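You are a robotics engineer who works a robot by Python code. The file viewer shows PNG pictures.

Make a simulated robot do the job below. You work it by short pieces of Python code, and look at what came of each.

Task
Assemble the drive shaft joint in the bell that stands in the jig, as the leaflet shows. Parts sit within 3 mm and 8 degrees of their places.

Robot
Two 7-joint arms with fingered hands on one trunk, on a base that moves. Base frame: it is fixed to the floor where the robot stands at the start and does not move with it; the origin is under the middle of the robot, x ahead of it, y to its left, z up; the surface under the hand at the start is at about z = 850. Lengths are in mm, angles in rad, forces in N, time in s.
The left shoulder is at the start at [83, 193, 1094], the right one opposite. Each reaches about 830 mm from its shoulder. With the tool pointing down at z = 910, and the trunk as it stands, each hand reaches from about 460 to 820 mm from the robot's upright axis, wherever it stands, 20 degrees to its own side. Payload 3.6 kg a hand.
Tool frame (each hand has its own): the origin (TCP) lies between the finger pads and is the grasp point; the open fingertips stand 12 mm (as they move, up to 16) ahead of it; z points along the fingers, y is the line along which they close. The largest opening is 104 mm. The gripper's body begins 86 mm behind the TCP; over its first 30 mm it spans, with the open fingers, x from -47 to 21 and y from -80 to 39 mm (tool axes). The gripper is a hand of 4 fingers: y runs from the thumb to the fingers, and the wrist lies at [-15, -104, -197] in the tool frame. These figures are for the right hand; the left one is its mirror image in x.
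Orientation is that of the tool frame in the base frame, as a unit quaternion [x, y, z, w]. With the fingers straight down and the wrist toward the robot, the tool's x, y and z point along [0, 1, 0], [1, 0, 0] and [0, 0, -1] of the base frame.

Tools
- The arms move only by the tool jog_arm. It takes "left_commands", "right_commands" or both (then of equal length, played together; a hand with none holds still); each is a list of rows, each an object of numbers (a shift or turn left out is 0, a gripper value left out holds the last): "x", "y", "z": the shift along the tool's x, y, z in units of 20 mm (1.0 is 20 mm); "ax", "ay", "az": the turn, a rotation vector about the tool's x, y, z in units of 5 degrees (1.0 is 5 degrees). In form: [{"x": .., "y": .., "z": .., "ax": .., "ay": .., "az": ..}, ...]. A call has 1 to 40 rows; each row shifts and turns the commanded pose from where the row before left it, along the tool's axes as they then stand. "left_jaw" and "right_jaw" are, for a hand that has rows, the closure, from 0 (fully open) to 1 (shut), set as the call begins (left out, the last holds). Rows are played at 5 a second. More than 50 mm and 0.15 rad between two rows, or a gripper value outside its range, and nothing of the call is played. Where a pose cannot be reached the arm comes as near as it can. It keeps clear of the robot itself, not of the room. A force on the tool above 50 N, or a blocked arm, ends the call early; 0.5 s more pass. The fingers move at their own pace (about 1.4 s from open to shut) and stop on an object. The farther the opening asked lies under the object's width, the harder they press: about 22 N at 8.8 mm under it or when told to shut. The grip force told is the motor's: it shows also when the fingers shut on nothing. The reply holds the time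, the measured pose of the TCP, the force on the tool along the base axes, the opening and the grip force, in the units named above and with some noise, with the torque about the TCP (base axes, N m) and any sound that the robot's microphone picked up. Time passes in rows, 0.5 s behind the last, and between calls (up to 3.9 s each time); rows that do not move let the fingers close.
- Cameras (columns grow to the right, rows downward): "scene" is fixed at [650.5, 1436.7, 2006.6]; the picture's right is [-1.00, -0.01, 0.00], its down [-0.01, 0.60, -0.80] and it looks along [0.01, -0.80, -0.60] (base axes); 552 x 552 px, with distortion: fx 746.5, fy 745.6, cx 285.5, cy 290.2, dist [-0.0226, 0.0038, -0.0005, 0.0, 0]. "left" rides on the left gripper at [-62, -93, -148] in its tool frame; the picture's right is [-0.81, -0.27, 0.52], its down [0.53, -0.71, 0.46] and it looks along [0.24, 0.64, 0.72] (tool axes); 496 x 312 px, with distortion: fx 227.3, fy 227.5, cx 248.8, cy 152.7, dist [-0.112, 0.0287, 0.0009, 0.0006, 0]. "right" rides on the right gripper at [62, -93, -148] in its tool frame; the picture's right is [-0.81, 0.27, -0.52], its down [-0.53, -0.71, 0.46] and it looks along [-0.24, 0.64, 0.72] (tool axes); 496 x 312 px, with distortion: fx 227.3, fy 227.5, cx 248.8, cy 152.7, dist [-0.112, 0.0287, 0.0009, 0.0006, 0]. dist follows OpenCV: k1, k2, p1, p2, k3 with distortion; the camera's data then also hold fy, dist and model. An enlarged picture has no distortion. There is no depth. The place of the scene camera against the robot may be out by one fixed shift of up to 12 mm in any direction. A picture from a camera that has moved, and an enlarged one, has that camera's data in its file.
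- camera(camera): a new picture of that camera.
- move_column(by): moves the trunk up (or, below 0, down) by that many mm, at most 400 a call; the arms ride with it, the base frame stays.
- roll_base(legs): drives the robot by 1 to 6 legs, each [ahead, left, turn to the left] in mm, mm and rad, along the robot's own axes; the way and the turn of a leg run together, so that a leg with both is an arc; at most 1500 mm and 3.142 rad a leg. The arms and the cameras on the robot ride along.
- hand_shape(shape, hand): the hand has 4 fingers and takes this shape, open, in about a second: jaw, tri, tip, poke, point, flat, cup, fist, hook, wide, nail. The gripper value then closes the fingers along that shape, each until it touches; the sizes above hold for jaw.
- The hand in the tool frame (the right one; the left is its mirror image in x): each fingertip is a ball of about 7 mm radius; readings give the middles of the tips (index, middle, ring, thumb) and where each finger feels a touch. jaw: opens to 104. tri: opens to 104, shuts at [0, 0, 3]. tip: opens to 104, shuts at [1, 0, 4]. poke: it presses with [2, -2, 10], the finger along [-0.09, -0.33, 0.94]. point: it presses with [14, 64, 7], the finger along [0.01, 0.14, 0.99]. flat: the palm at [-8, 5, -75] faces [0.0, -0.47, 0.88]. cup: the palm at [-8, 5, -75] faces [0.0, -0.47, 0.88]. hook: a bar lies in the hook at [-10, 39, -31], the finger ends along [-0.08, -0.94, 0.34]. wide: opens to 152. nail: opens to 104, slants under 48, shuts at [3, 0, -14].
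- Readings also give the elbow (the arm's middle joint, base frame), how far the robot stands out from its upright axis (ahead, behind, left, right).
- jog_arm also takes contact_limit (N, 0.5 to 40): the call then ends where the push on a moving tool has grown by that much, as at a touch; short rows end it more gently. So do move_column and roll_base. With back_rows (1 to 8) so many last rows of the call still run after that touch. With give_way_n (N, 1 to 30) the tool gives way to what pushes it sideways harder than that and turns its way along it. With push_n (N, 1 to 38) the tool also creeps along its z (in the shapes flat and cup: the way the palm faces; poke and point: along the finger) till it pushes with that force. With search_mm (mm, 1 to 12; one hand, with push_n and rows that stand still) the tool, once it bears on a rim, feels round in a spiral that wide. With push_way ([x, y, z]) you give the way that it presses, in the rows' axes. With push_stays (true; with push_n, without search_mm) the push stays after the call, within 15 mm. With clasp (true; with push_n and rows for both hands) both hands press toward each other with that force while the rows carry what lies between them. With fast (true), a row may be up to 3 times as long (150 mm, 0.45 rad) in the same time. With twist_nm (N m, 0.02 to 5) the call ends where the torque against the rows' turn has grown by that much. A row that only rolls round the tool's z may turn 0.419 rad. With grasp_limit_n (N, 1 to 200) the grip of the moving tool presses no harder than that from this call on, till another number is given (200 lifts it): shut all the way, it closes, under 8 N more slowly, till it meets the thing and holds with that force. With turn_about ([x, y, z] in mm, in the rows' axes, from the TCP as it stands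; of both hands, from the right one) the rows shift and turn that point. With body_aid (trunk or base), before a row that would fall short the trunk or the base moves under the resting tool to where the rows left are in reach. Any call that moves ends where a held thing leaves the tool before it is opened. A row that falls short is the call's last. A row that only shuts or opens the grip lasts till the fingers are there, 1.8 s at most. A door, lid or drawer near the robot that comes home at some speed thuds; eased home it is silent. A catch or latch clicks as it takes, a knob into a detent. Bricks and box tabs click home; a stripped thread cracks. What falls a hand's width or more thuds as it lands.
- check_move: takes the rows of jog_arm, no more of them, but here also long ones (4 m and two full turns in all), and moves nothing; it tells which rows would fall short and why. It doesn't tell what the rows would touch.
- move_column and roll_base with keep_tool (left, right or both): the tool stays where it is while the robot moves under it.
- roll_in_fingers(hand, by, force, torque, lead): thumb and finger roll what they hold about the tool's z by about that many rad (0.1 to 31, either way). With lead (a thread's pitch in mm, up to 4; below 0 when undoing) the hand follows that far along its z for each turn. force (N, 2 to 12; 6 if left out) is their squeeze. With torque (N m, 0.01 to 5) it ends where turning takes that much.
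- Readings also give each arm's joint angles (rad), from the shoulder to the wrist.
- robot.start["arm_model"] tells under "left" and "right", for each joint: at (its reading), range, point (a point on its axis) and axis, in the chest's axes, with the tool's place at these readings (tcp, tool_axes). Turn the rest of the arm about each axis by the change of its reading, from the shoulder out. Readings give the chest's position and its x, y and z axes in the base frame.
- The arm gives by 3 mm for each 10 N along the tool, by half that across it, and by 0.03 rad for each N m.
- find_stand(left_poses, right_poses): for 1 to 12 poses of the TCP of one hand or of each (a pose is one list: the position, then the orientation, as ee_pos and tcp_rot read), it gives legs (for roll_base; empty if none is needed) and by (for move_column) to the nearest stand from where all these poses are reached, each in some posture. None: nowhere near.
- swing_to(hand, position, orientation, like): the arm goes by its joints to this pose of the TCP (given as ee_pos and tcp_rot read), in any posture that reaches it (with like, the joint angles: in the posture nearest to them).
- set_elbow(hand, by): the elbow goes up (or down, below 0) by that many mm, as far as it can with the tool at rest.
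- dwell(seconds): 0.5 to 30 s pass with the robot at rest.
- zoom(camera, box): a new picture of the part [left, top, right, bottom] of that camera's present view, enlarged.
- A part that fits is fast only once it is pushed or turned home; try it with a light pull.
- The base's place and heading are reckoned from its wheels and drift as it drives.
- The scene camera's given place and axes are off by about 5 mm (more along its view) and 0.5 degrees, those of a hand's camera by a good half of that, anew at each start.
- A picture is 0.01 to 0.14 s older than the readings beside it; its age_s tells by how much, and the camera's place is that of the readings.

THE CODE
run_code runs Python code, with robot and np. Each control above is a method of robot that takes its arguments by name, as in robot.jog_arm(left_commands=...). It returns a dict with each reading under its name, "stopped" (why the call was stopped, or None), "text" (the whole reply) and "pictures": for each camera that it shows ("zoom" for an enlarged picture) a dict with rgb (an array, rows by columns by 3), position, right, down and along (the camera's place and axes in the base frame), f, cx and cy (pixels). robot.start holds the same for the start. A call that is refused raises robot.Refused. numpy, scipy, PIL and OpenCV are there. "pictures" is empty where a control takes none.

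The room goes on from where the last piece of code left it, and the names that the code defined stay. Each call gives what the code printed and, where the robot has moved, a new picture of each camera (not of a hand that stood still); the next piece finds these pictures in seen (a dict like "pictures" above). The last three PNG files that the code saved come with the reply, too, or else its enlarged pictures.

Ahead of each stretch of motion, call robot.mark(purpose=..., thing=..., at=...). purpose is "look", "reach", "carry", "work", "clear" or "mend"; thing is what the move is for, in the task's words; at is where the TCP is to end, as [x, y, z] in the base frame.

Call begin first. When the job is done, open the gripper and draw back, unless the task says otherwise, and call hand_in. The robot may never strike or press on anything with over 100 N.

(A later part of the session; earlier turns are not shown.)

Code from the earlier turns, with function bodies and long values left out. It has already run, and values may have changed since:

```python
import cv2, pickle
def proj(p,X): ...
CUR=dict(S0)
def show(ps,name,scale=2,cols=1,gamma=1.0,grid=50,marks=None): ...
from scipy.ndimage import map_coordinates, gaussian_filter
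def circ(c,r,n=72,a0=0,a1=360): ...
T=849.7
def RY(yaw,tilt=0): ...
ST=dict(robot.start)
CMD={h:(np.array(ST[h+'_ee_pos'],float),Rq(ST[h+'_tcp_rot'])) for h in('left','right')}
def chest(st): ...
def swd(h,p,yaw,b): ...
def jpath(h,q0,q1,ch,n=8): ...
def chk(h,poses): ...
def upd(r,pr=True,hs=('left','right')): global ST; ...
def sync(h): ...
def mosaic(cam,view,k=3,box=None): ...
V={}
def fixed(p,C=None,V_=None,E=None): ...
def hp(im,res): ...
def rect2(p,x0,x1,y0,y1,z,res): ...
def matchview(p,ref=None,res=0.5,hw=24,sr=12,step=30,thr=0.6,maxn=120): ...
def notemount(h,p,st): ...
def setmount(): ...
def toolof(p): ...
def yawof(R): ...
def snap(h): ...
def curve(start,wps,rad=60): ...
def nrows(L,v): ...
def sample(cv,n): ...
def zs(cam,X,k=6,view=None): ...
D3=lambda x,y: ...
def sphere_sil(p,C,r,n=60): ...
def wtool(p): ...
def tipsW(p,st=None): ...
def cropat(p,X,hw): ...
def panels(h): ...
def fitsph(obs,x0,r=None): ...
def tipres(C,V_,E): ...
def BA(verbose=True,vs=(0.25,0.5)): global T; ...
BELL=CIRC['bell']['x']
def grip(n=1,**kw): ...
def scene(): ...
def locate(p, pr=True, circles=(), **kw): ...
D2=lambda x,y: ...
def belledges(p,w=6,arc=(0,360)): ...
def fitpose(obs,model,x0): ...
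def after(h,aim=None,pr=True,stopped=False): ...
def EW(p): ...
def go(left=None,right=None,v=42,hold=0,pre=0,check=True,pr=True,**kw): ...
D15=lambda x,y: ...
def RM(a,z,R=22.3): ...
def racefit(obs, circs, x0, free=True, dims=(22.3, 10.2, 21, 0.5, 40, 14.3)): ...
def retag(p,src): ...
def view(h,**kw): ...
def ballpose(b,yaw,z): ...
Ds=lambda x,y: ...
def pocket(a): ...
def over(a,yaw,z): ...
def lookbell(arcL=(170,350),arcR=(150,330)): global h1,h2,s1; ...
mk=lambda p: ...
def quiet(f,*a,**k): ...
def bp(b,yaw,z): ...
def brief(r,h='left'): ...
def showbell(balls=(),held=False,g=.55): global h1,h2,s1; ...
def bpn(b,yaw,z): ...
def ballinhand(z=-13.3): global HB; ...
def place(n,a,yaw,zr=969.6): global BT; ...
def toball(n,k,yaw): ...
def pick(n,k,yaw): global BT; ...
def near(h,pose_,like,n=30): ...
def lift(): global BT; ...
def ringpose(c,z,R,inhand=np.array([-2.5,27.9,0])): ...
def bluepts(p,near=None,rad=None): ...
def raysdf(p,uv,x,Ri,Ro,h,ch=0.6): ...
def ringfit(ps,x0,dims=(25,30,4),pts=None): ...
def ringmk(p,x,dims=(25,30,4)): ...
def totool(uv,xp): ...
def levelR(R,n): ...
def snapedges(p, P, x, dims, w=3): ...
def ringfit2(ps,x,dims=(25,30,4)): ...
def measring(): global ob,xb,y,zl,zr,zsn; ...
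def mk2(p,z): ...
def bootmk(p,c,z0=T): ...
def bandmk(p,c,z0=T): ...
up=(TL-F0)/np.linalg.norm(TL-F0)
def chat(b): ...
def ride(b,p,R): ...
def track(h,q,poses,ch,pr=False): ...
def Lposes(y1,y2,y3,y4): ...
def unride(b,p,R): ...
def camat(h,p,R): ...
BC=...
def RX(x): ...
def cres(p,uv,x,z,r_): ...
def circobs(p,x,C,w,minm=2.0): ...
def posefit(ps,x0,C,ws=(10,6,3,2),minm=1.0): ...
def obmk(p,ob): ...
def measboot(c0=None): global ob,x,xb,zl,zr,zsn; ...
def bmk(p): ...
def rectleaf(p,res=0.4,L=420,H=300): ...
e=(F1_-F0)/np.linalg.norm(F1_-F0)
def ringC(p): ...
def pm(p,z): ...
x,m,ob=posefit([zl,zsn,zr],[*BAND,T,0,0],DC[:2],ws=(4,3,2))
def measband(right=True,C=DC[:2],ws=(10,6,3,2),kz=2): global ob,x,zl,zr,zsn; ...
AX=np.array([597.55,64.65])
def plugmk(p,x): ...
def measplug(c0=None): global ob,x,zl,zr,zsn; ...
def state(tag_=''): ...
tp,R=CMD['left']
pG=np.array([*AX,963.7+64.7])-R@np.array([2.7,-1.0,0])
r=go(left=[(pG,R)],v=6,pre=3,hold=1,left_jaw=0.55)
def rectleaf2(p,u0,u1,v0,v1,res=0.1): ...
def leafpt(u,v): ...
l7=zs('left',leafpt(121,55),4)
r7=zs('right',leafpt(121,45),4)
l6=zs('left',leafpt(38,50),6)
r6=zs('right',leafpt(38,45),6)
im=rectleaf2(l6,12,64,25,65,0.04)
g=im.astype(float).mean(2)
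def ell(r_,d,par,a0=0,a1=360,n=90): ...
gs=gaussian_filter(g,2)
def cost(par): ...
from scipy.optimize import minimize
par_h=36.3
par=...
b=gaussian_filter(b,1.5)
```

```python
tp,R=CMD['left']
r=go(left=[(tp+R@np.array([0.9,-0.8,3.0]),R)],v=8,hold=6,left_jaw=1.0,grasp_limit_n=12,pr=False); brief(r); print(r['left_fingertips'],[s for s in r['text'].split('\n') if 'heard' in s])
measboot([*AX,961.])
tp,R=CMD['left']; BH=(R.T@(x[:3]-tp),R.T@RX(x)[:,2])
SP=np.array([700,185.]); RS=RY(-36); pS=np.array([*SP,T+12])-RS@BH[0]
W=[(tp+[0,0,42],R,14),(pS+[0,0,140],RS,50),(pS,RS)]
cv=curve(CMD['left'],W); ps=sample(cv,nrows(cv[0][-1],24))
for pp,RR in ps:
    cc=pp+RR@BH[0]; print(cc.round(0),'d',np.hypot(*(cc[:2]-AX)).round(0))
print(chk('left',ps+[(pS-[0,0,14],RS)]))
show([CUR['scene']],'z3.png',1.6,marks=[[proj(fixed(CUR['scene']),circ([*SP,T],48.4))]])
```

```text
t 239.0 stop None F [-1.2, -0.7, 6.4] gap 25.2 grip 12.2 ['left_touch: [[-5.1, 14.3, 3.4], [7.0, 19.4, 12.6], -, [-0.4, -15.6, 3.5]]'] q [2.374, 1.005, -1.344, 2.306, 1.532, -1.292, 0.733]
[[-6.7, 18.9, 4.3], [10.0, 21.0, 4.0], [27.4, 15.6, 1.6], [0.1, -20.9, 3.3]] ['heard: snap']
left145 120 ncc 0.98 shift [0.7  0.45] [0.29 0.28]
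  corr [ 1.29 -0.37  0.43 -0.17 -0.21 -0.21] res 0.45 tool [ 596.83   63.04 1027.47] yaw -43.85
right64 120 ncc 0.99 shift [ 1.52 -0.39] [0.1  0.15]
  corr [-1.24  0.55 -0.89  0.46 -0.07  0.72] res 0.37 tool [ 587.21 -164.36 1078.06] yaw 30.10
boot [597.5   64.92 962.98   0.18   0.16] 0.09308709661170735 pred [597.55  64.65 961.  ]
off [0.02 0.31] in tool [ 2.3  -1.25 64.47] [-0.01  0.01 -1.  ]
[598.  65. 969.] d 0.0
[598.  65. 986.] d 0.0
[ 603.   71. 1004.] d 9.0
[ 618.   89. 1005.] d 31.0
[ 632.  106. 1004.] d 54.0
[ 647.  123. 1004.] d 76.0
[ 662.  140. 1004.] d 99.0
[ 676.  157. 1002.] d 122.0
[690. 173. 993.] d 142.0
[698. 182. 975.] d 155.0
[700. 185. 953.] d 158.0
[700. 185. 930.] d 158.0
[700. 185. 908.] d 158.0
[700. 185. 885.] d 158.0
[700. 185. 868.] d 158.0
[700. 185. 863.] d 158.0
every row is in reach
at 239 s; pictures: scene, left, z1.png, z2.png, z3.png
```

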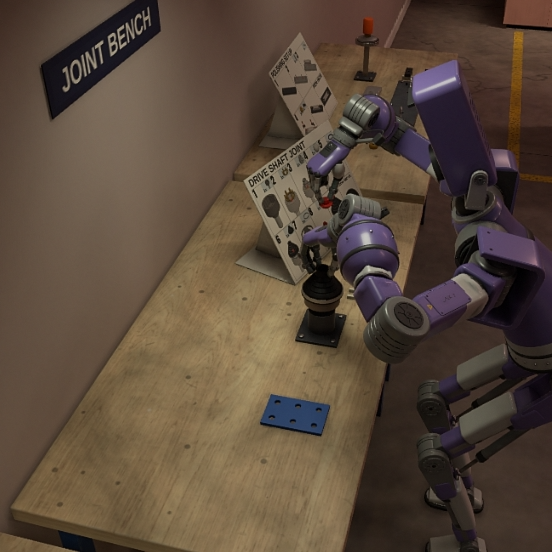

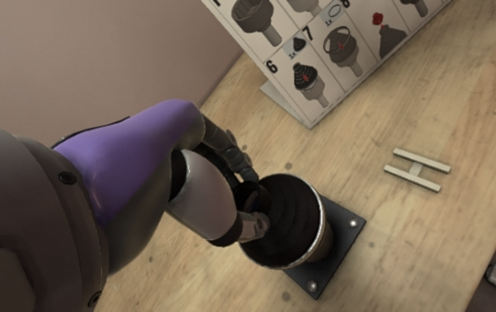

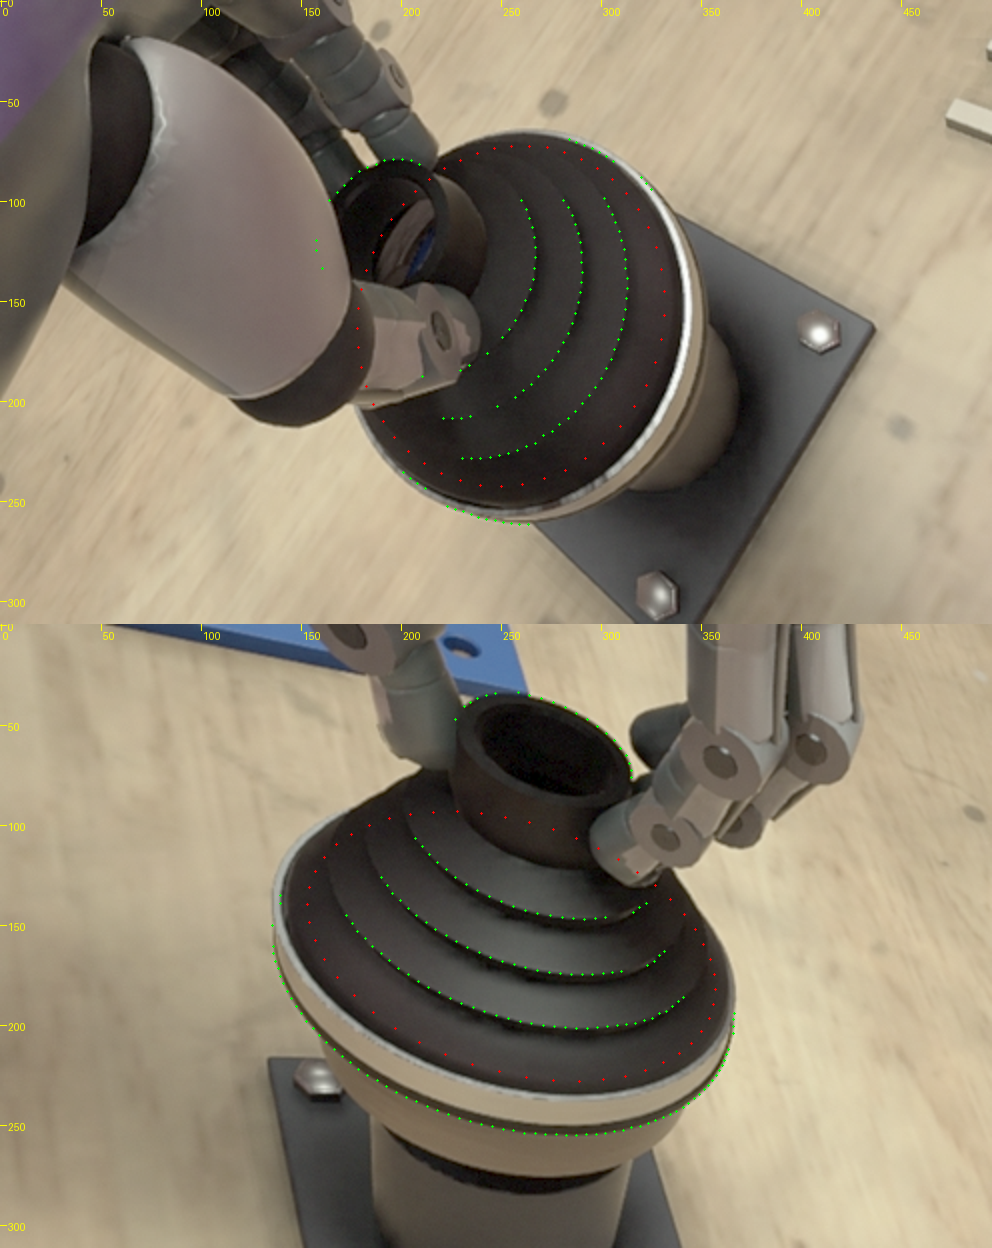

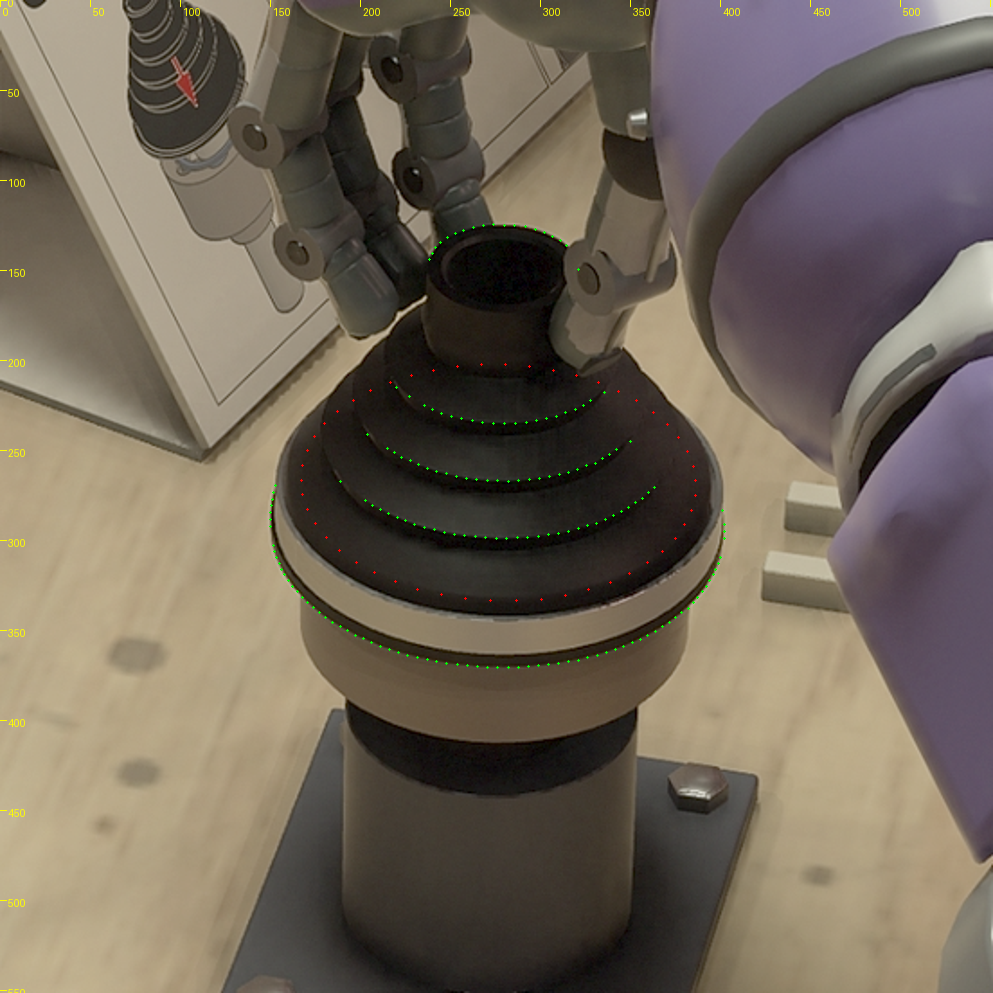

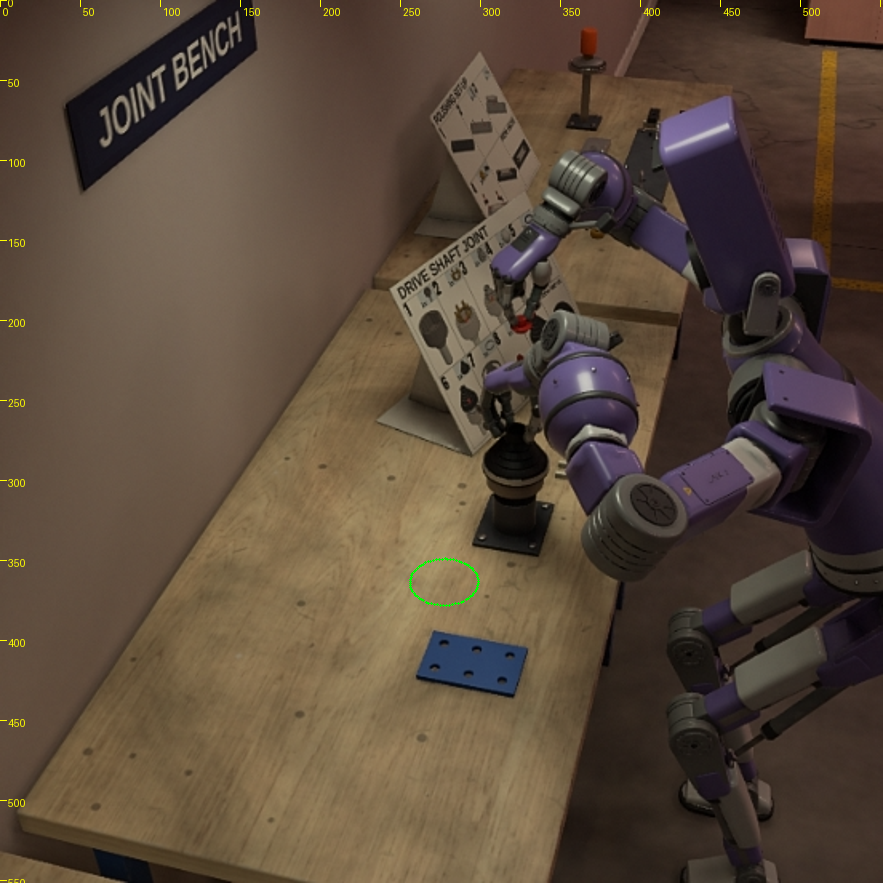

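```python
tp,R=CMD['left']
r=go(left=[(tp+[0,0,13],R)],v=4,hold=1,left_jaw=1.0,grasp_limit_n=14)
print([s for s in r['text'].split('\n') if 'mean' in s])
measboot([*AX,969.])
```

```text
t 240.5 stopped None
left [ 593.4   62.8 1034.2] yaw -43.8 z [-0.008, -0.008, -1.0] F [-0.7, -0.1, -10.2] gap 22.7 grip 14.4 
   tips [[-7.7, 17.7, 3.4], [11.6, 19.7, 5.0], [28.3, 14.0, 1.1], [0.0, -19.5, 3.5]] 
   q [2.386, 0.995, -1.33, 2.292, 1.557, -1.311, 0.73] elb [480.4, 424.5, 1154.6]
  > left_touch: [[-3.4, 13.8, 4.1], [10.1, 16.0, 3.9], -, [1.3, -14.7, 3.2]]
  > right_touch: [[1.8, 8.0, 2.8], -, -, [1.1, -9.4, 1.6]]
  > left joints allow a turn about the tool's z of: [3.491, -2.443]
   left146 tool by cam [ 597.01   62.55 1034.71] yaw -43.95 z [-0.0066, -0.0064, -1.0] cmd [ 596.83   63.04 1040.47]
[]
left147 120 ncc 0.98 shift [ 0.81 -0.  ] [0.28 0.31]
  corr [ 0.89  0.11  0.01 -0.76 -0.01 -1.45] res 0.44 tool [ 596.24   62.4  1034.13] yaw -43.86
right65 120 ncc 0.99 shift [0.09 1.62] [0.34 0.23]
  corr [-0.23  1.17 -0.19 -0.97  1.68  1.7 ] res 0.43 tool [ 587.85 -164.33 1077.93] yaw 30.10
boot [599.06  65.2  965.87   1.92  -1.21] 0.14929264407443354 pred [597.55  64.65 969.  ]
off [1.58 0.59] in tool [ 4.65  0.13 68.22] [-0.05  0.01 -1.  ]
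at 241 s; pictures: scene, left, z1.png, z2.png
```

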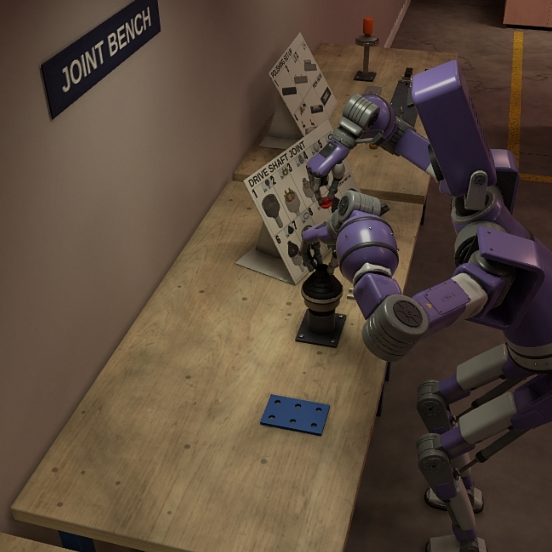

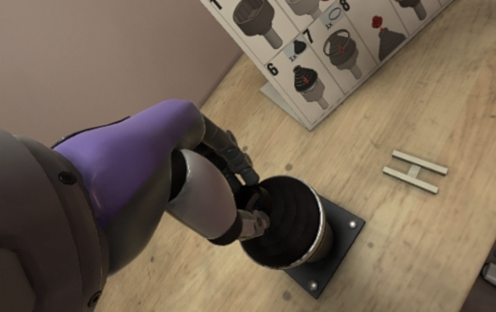

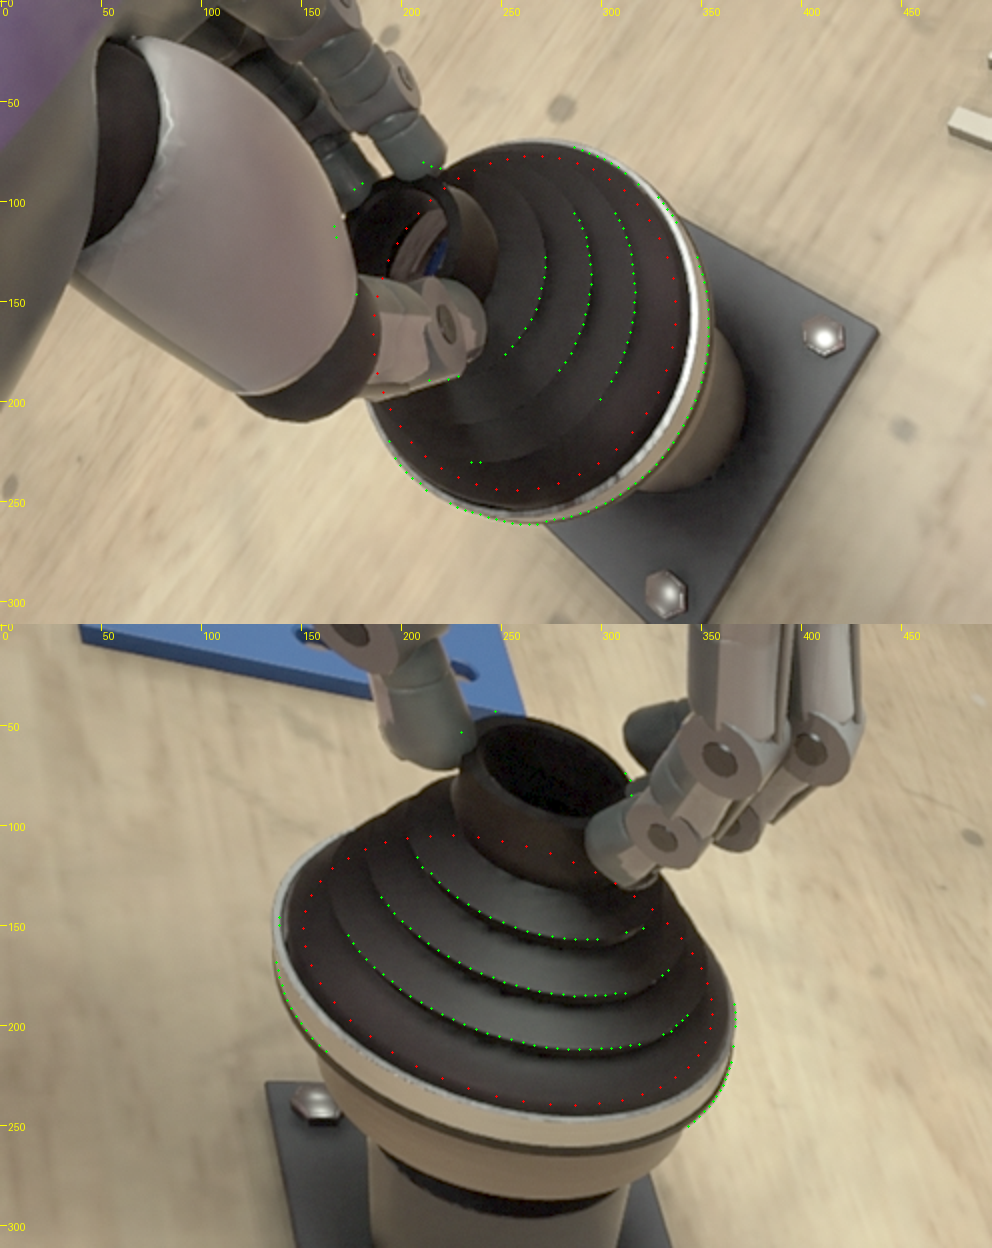

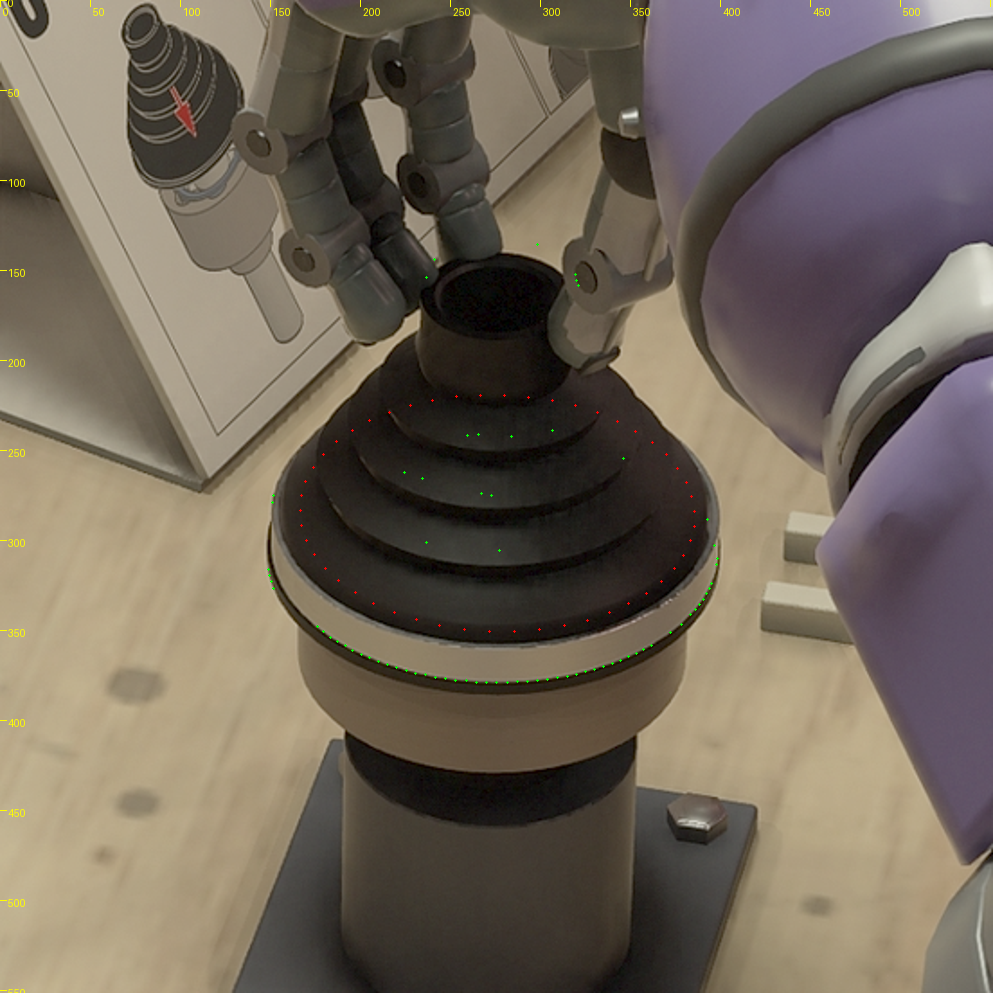

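```python
tp,R=CMD['left']
r=go(left=[(tp+np.array([0.4,0.3,-9.3]),R)],v=5,hold=1,left_jaw=0.6,pr=False); brief(r); print([s for s in r['text'].split('\n') if 'heard' in s])
measboot([*AX,963.7])
```

```text
t 241.8 stop None F [-0.5, 0.2, -0.2] gap 40.2 grip 0.1 [] q [2.372, 1.0, -1.335, 2.3, 1.539, -1.302, 0.73]
[]
left149 120 ncc 0.98 shift [ 1.93 -1.24] [0.44 0.34]
  corr [ 1.07  1.13 -0.36 -0.68  1.42 -0.25] res 0.51 tool [ 596.96   63.25 1029.18] yaw -43.85
right66 120 ncc 0.99 shift [0.07 1.68] [0.35 0.25]
  corr [-0.21  1.15 -0.06 -1.05  1.72  1.61] res 0.47 tool [ 587.55 -164.34 1077.86] yaw 30.09
boot [597.57  64.82 963.55   0.13   0.12] 0.09416521184731515 pred [597.55  64.65 963.7 ]
off [0.09 0.21] in tool [ 2.13 -0.74 65.61] [-0.01  0.   -1.  ]
at 242 s; pictures: scene, left, z1.png, z2.png
```

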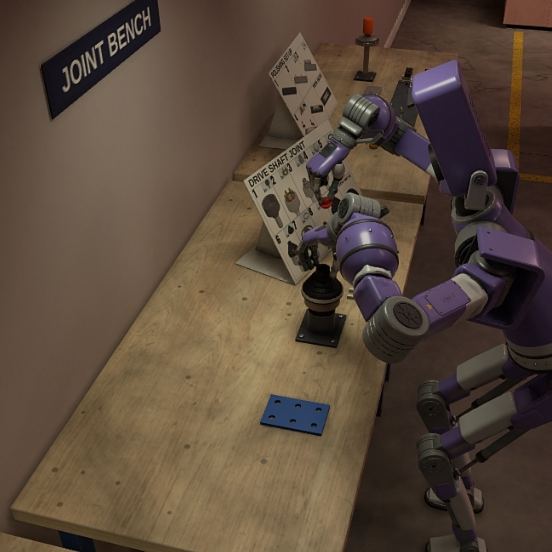

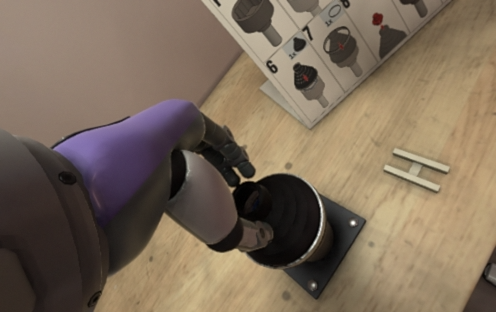

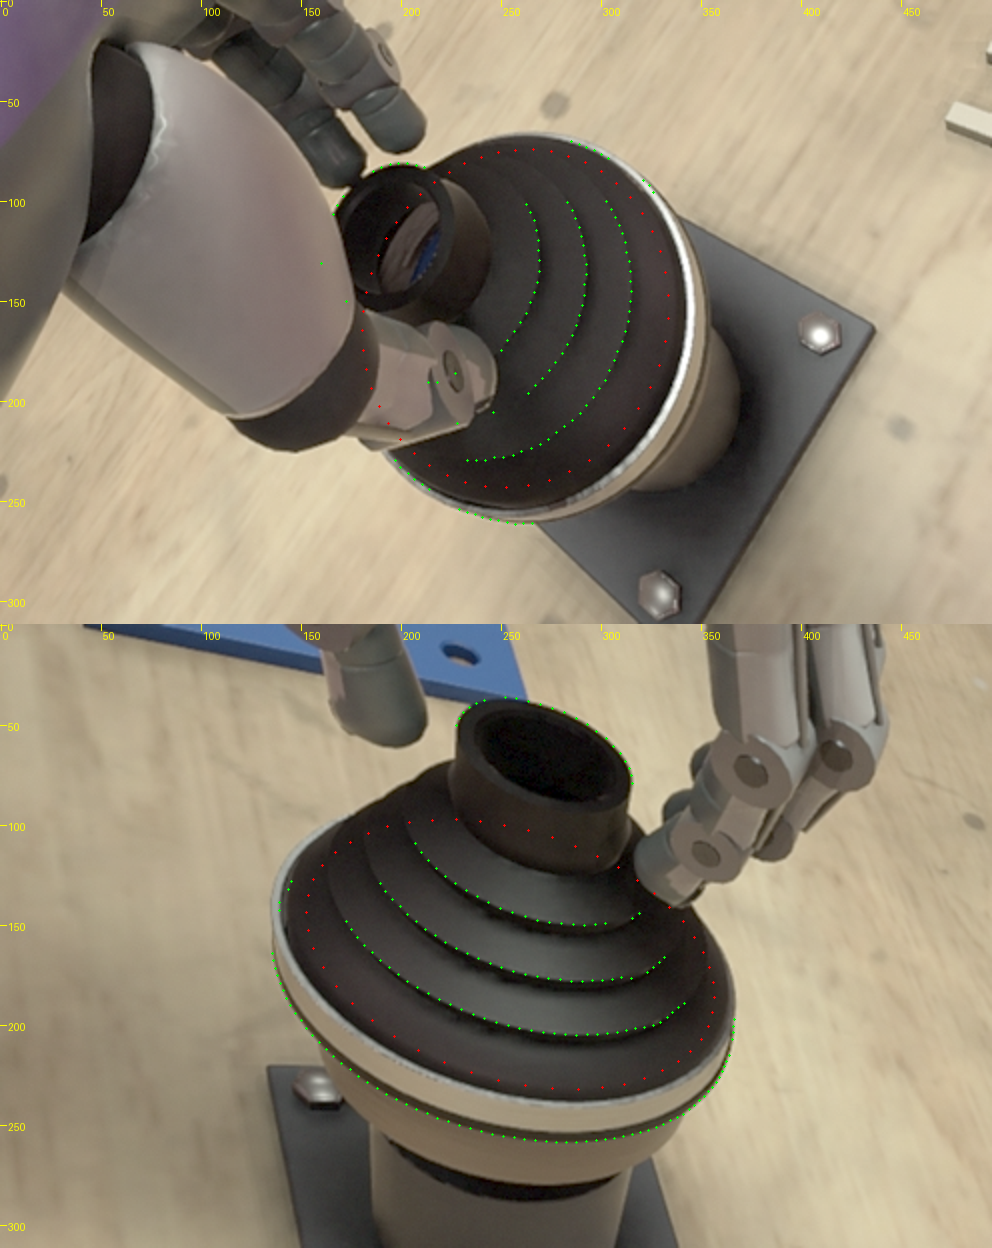

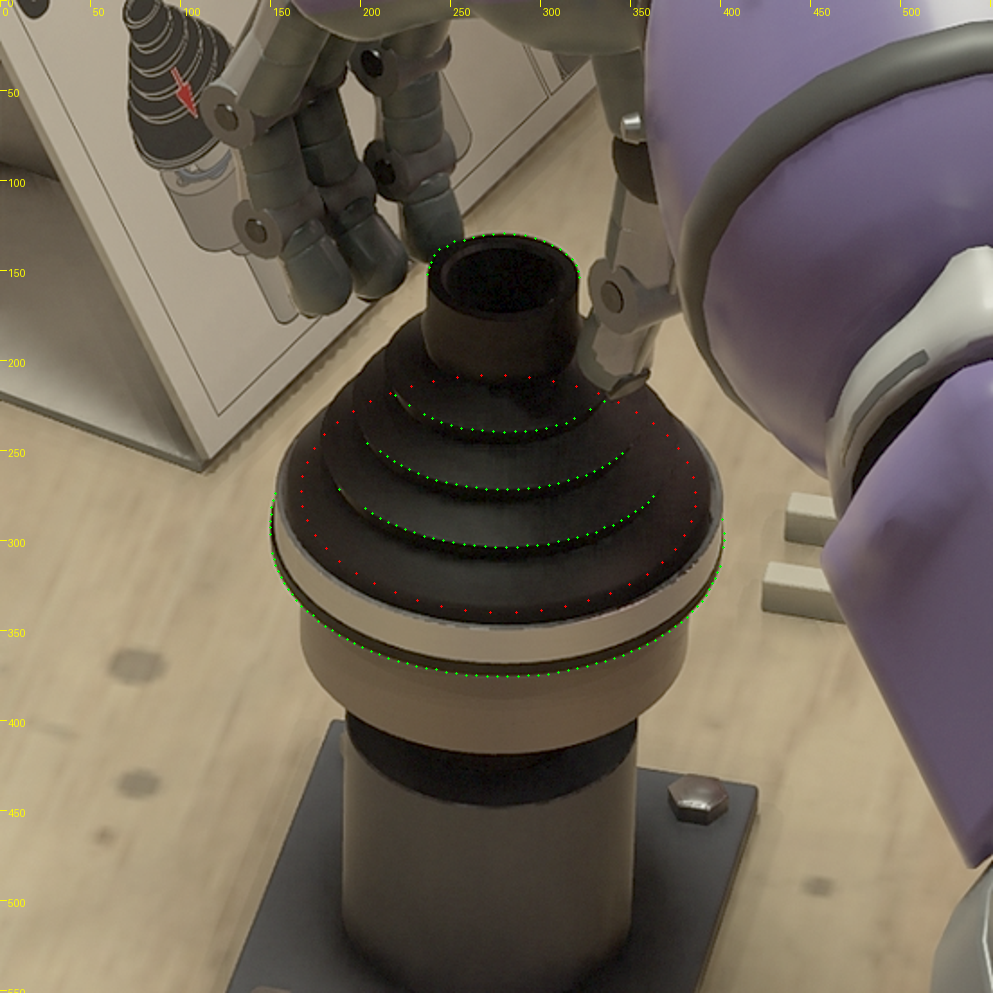

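```python
tp,R=CMD['left']
r=go(left=[(tp-[0,0,1.6],R)],v=8,hold=6,left_jaw=1.0,grasp_limit_n=22,pr=False); brief(r); print(r['left_fingertips'])
r=go(left=[(tp+[0,0,9],R)],v=18,hold=1)
measboot([*AX,970.])
```

```text
t 243.7 stop None F [-0.5, 0.0, 0.6] gap 25.6 grip 13.2 ['left_touch: [[-4.0, 15.3, 5.4], [6.9, 19.8, 12.0], -, [0.1, -16.7, 3.4]]'] q [2.368, 1.004, -1.335, 2.304, 1.534, -1.299, 0.731]
[[-5.7, 19.4, 4.6], [10.8, 22.3, 3.7], [27.0, 14.5, 1.4], [-0.6, -21.1, 3.4]]
t 244.8 stopped None
left [ 595.7   63.1 1037.4] yaw -43.8 z [-0.003, -0.008, -1.0] F [0.7, -0.9, -1.6] gap 24.4 grip 15.8 
   tips [[-5.7, 19.4, 4.6], [10.8, 22.3, 3.7], [26.7, 14.8, 0.2], [0.2, -18.4, 3.4]] 
   q [2.384, 0.993, -1.319, 2.286, 1.56, -1.318, 0.724] elb [479.6, 423.0, 1152.4]
  > left_touch: [[-5.1, 14.5, 2.8], [7.9, 18.9, 9.3], -, [0.5, -13.8, 3.3]]
  > right_touch: [[0.9, 7.9, 3.3], -, -, [1.2, -9.2, 1.9]]
  > left joints allow a turn about the tool's z of: [3.491, -2.443]
  > heard: pop
   left151 tool by cam [ 597.55   63.32 1039.19] yaw -43.89 z [-0.0038, -0.0053, -1.0] cmd [ 596.96   63.25 1038.18]
left152 120 ncc 0.98 shift [0.07 0.21] [0.46 0.38]
  corr [ 0.95  0.6   1.1   1.3  -0.1  -2.05] res 0.48 tool [ 597.45   62.93 1037.69] yaw -43.84
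right67 120 ncc 0.99 shift [0.05 1.61] [0.35 0.25]
  corr [-0.16  1.11 -0.06 -1.08  1.55  1.68] res 0.43 tool [ 587.7  -164.31 1077.9 ] yaw 30.10
boot [597.    64.88 972.96   0.75   2.82] 0.09196207825446773 pred [597.55  64.65 970.  ]
off [-0.48  0.26] in tool [ 1.62 -1.84 64.71] [ 0.02  0.05 -1.  ]
at 245 s; pictures: scene, left, z1.png, z2.png
```

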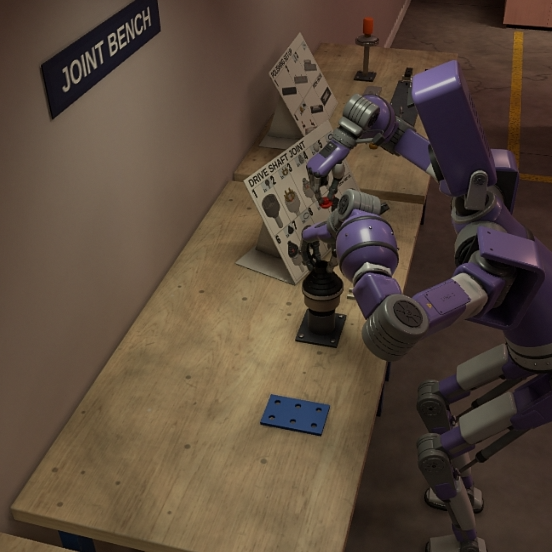

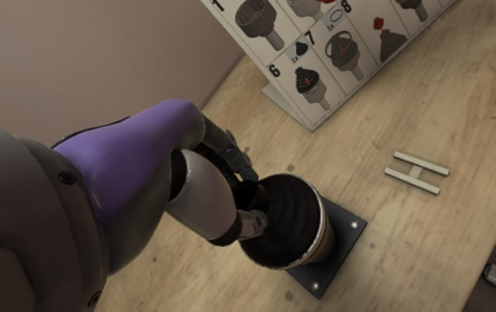

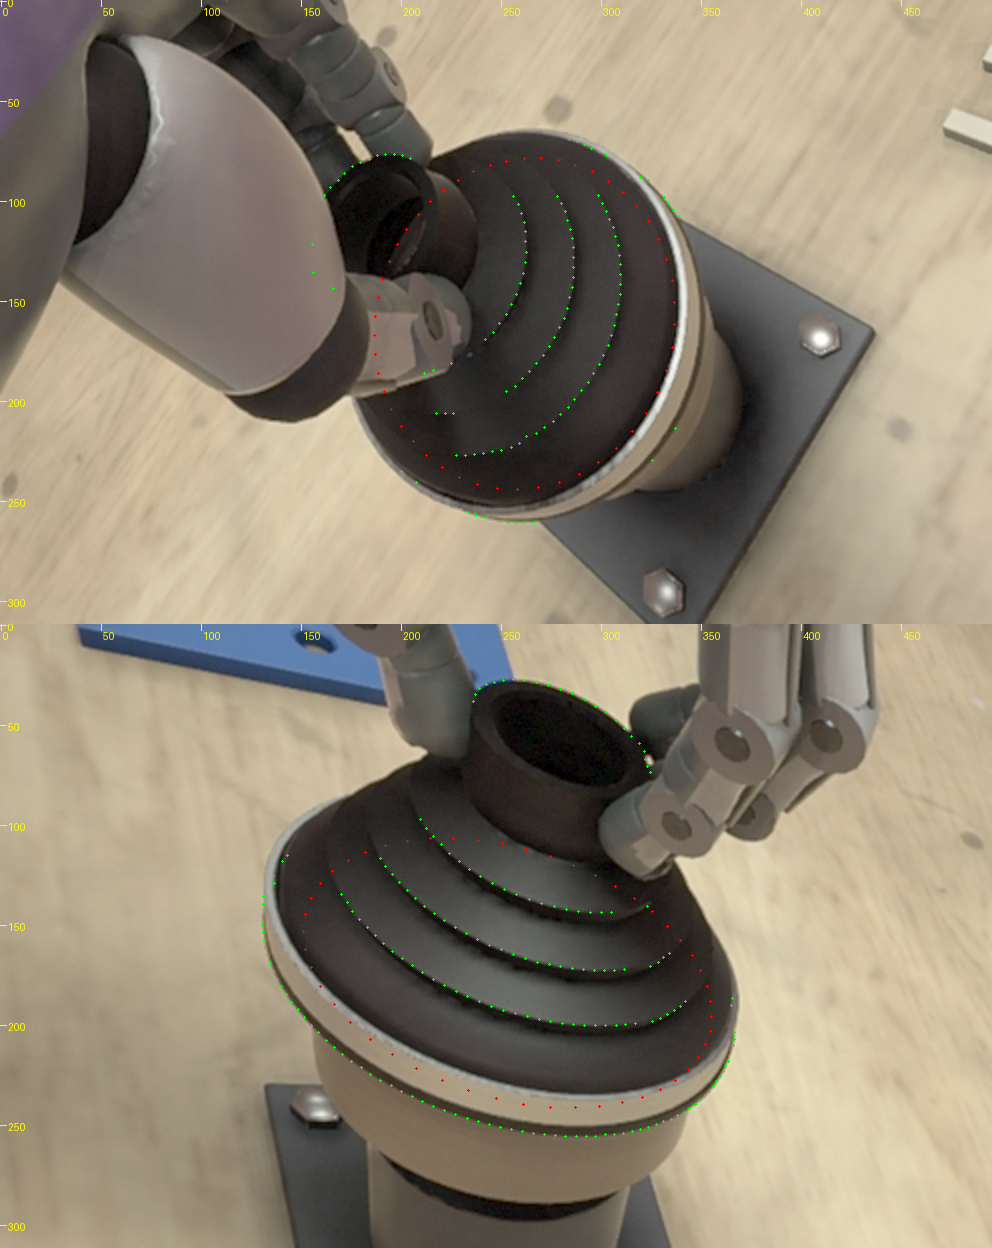

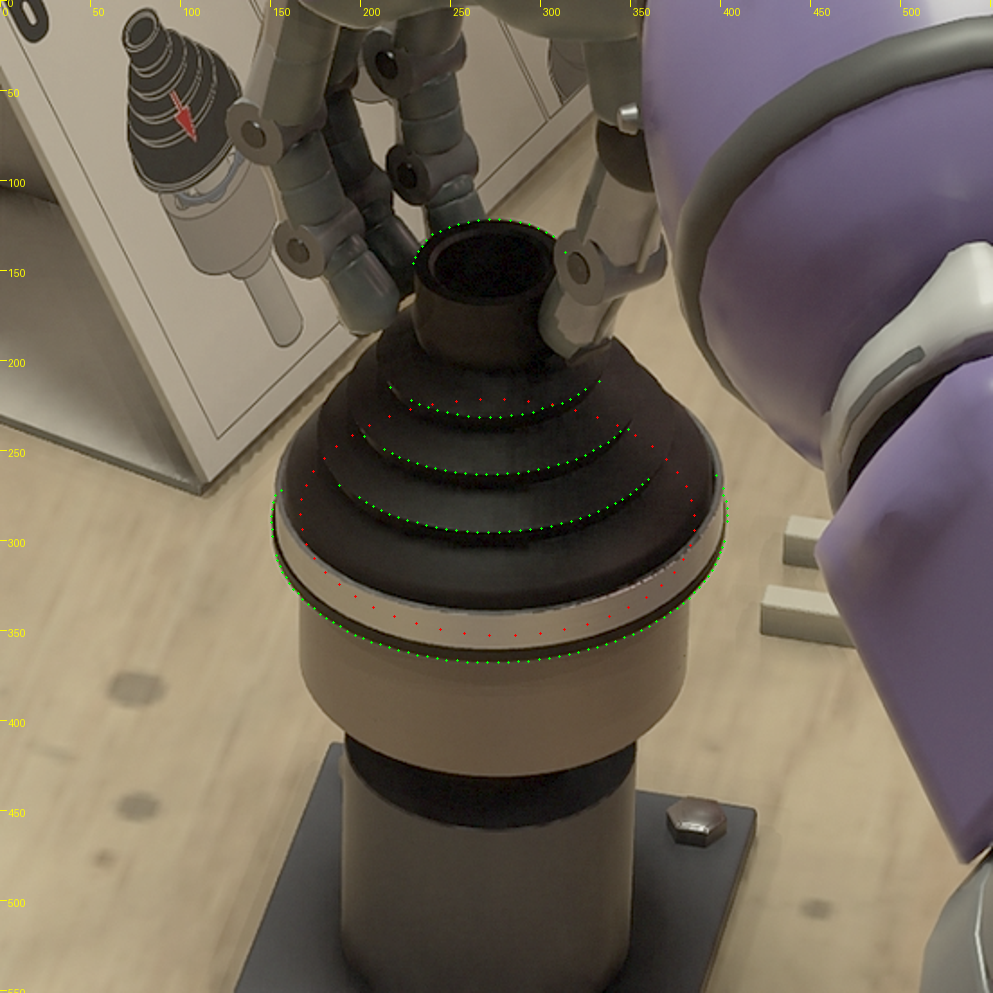

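```python
tp,R=CMD['left']; BH=(R.T@(x[:3]-tp),R.T@RX(x)[:,2])
SP=np.array([700,185.]); RS=levelR(RY(-38),BH[1]); pS=np.array([*SP,T+14])-RS@BH[0]
robot.mark(purpose='mend',thing='black boot, set aside to press the blue ring home',at=(pS-[0,0,14]).round(1).tolist())
W=[(tp+[0,0,34],R,14),(pS+[0,0,140],RS,50),(pS,RS)]
r=go(left=W,v=24,hold=1)
scene(); view('left'); view('right')
tp,R=CMD['left']; c=tp+R@BH[0]; n=R@BH[1]
zl=zs('left',c+[0,0,20],2.1); zsn=zs('scene',c+[0,0,20],6); zr=zs('right',c+[0,0,20],5)
x,m,ob=posefit([zl,zsn,zr],[*c,-np.degrees(n[1]),np.degrees(n[0])],BC); print('boot',x,m,'pred',c,'in tool',R.T@(x[:3]-tp))
zb=zs('right',BELL[:3],5)
show([zl,zr],'z1.png',2,gamma=0.6,marks=[obmk(p,ob) for p in (zl,zr)]); show([zb],'z2.png',2,gamma=0.7)
```

```text
t 248.2 stopped None
left [695.7 186.6 928.7] yaw -37.9 z [0.052, -0.01, -0.999] F [-0.1, 0.6, -0.6] gap 21.8 grip 22.2 
   tips [[-5.7, 19.4, 4.6], [12.6, 20.9, 3.9], [26.7, 14.8, 0.2], [0.2, -18.4, 3.4]] 
   q [2.044, 1.285, -1.403, 2.08, 1.37, -0.99, 0.305] elb [416.7, 477.1, 1097.4]
  > left_touch: [[-3.7, 15.2, 4.1], [9.1, 17.4, 7.8], -, [2.0, -13.8, 3.2]]
  > right_touch: [[1.2, 9.6, 3.9], -, -, [0.9, -9.4, 1.9]]
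  > left joints allow a turn about the tool's z of: [3.142, -2.618]
   left153 tool by cam [697.91 186.94 930.42] yaw -37.95 z [0.0514, -0.0105, -0.9986] cmd [697.39 183.62 929.37]
left154 120 ncc 0.99 shift [1.69 0.99] [0.21 0.18]
  corr [ 1.51 -0.5   0.35  0.91  1.16  0.8 ] res 0.33 tool [697.15 185.49 929.54] yaw -38.04
right68 120 ncc 0.99 shift [0.09 1.57] [0.26 0.25]
  corr [-0.21  1.09 -0.14 -1.15  1.69  1.43] res 0.41 tool [ 587.63 -164.31 1077.95] yaw 30.10
boot [698.52 185.68 864.58  -1.82   1.65] 0.08356933878021998 pred [700.   187.19 864.88] in tool [-0.49 -2.09 64.95]
at 248 s; pictures: scene, left, z1.png, z2.png
```

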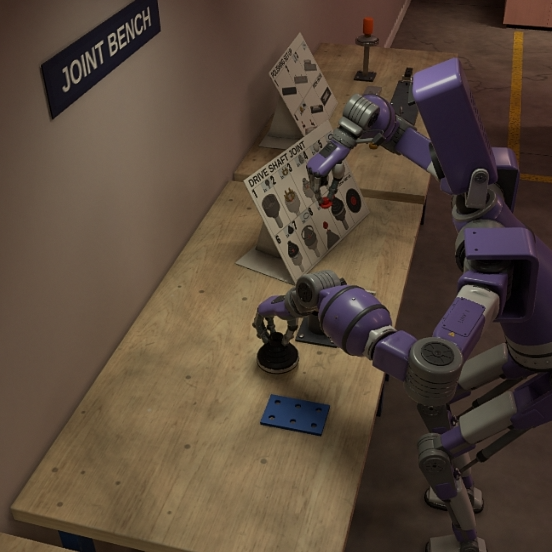

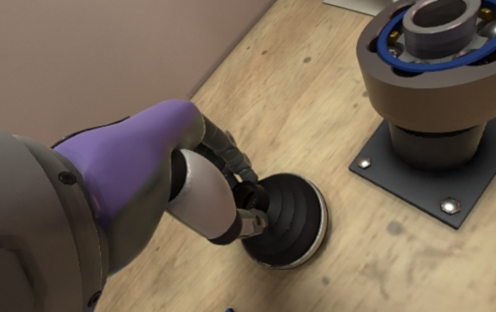

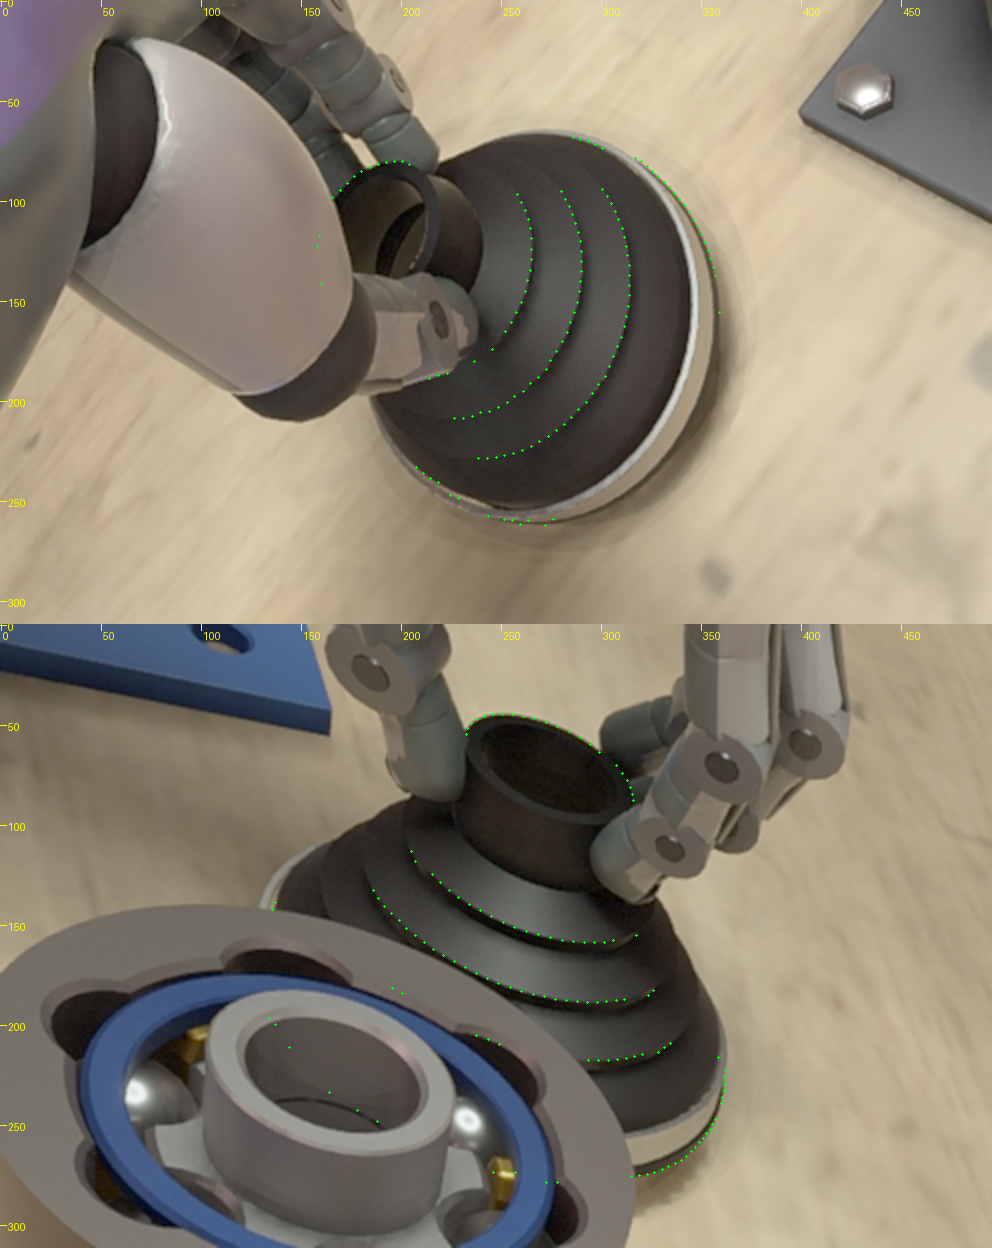

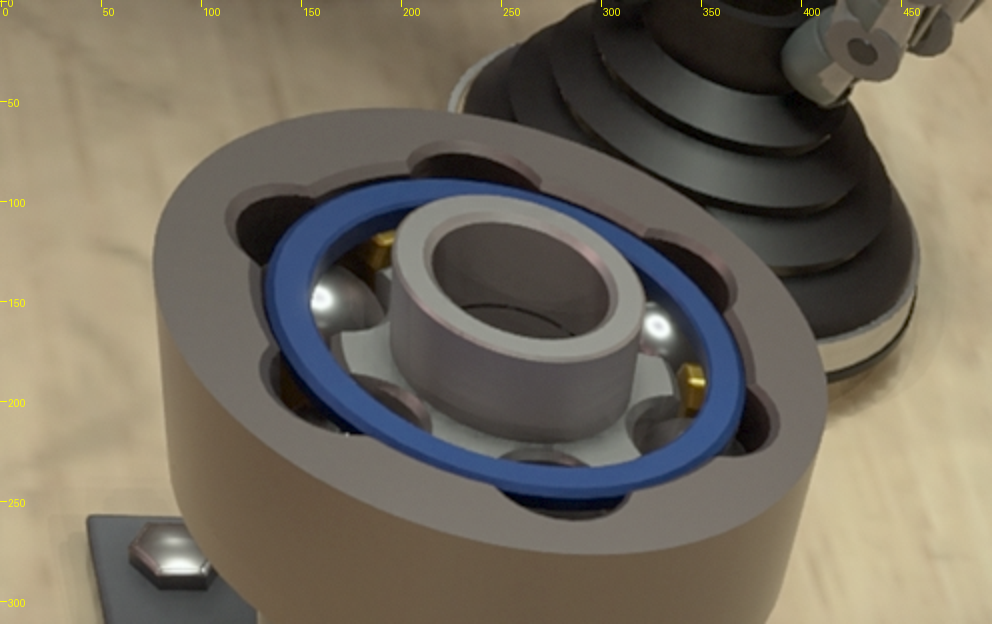

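```python
tp,R=CMD['left']; BH=(R.T@(x[:3]-tp),R.T@RX(x)[:,2])
RS=levelR(R,BH[1]); pS=np.array([x[0],x[1],T])-RS@BH[0]
r=go(left=[(pS+[0,0,5],RS,2),(pS-[0,0,1.2],RS)],v=5,contact_limit=2.5,pr=False); brief(r)
view('left'); tp,R=CMD['left']; print('boot bottom',tp+R@BH[0])
RT=RY(-44.2,-2); pT=np.array([*AX,985.3+12.5+6])-RT@np.array([2.5,0.3,0])
robot.mark(purpose='mend',thing='blue ring, to press it home',at=(pT-[0,0,17]).round(1).tolist())
r=go(left=[(tp+[0,0,22],R)],v=22,pre=3,left_jaw=0.55,pr=False); brief(r)
tp,R=CMD['left']
r=go(left=[(np.array([tp[0]-6,tp[1]-8,1024.]),RY(-40),50),(pT+[0,0,18],RT,18),(pT,RT)],v=32,hold=2,left_jaw=0.92)
scene(); view('left'); view('right')
tp,R=CMD['left']; tt=tp+np.array(ST['left_fingertips'])@R.T-[*AX,985.3]; print(np.c_[np.hypot(tt[:,0],tt[:,1]),tt[:,2]])
c=np.array([*AX,985.]); zl=zs('left',c,3); zsn=zs('scene',c,6); zr=zs('right',c,5)
show([zl,zr],'z1.png',2,gamma=0.7); show([zsn],'z2.png',1.8,gamma=0.7)
```

```text
t 249.8 stop None F [-0.5, -0.1, 1.4] gap 21.8 grip 22.1 ['left_touch: [[-4.4, 14.8, 4.2], [8.9, 18.5, 8.2], -, [1.7, -13.0, 3.1]]'] q [2.018, 1.276, -1.419, 2.115, 1.279, -0.983, 0.353]
left156 120 ncc 0.98 shift [2.01 0.05] [0.41 0.29]
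  corr [ 1.23 -0.41  0.39 -0.95  1.31  1.82] res 0.28 tool [695.19 182.72 915.79] yaw -38.16
boot bottom [698.   185.14 850.92]
  t 252.6 stop None F [-0.1, 0.2, -0.1] gap 45.3 grip 0.0 [] q [2.051, 1.272, -1.382, 2.112, 1.328, -1.035, 0.339]
t 255.2 stopped None
left [ 594.3   63.3 1002. ] yaw -44.2 z [0.027, -0.023, -0.999] F [-0.3, 1.0, 0.3] gap 7.5 grip 0.0 
   tips [[-6.0, 11.5, 4.2], [10.8, 11.2, 4.3], [28.6, 12.3, 0.2], [0.3, -12.5, 3.0]] 
   q [2.204, 1.028, -1.278, 2.372, 1.396, -1.274, 0.747] elb [477.8, 427.0, 1127.0]
  > right_touch: [[1.0, 8.8, 4.2], -, -, [1.7, -8.3, 2.0]]
  > left joints allow a turn about the tool's z of: [3.665, -2.443]
   left158 tool by cam [ 597.04   62.38 1003.78] yaw -44.51 z [0.0291, -0.0229, -0.9993] cmd [ 595.59   63.07 1003.79]
left159 120 ncc 0.98 shift [ 1.12 -0.72] [0.7  0.54]
  corr [ 1.3   0.69  0.59 -0.66  0.69 -1.97] res 0.47 tool [ 596.18   62.33 1002.2 ] yaw -44.43
right69 120 ncc 0.99 shift [0.17 1.61] [0.34 0.25]
  corr [-0.36  1.15 -0.11 -0.98  1.79  1.44] res 0.39 tool [ 587.56 -164.13 1077.43] yaw 30.14
[[15.01 13.11]
 [14.53 13.04]
 [29.03 17.22]
 [11.96 13.45]]
at 255 s; pictures: scene, left, z1.png, z2.png
```

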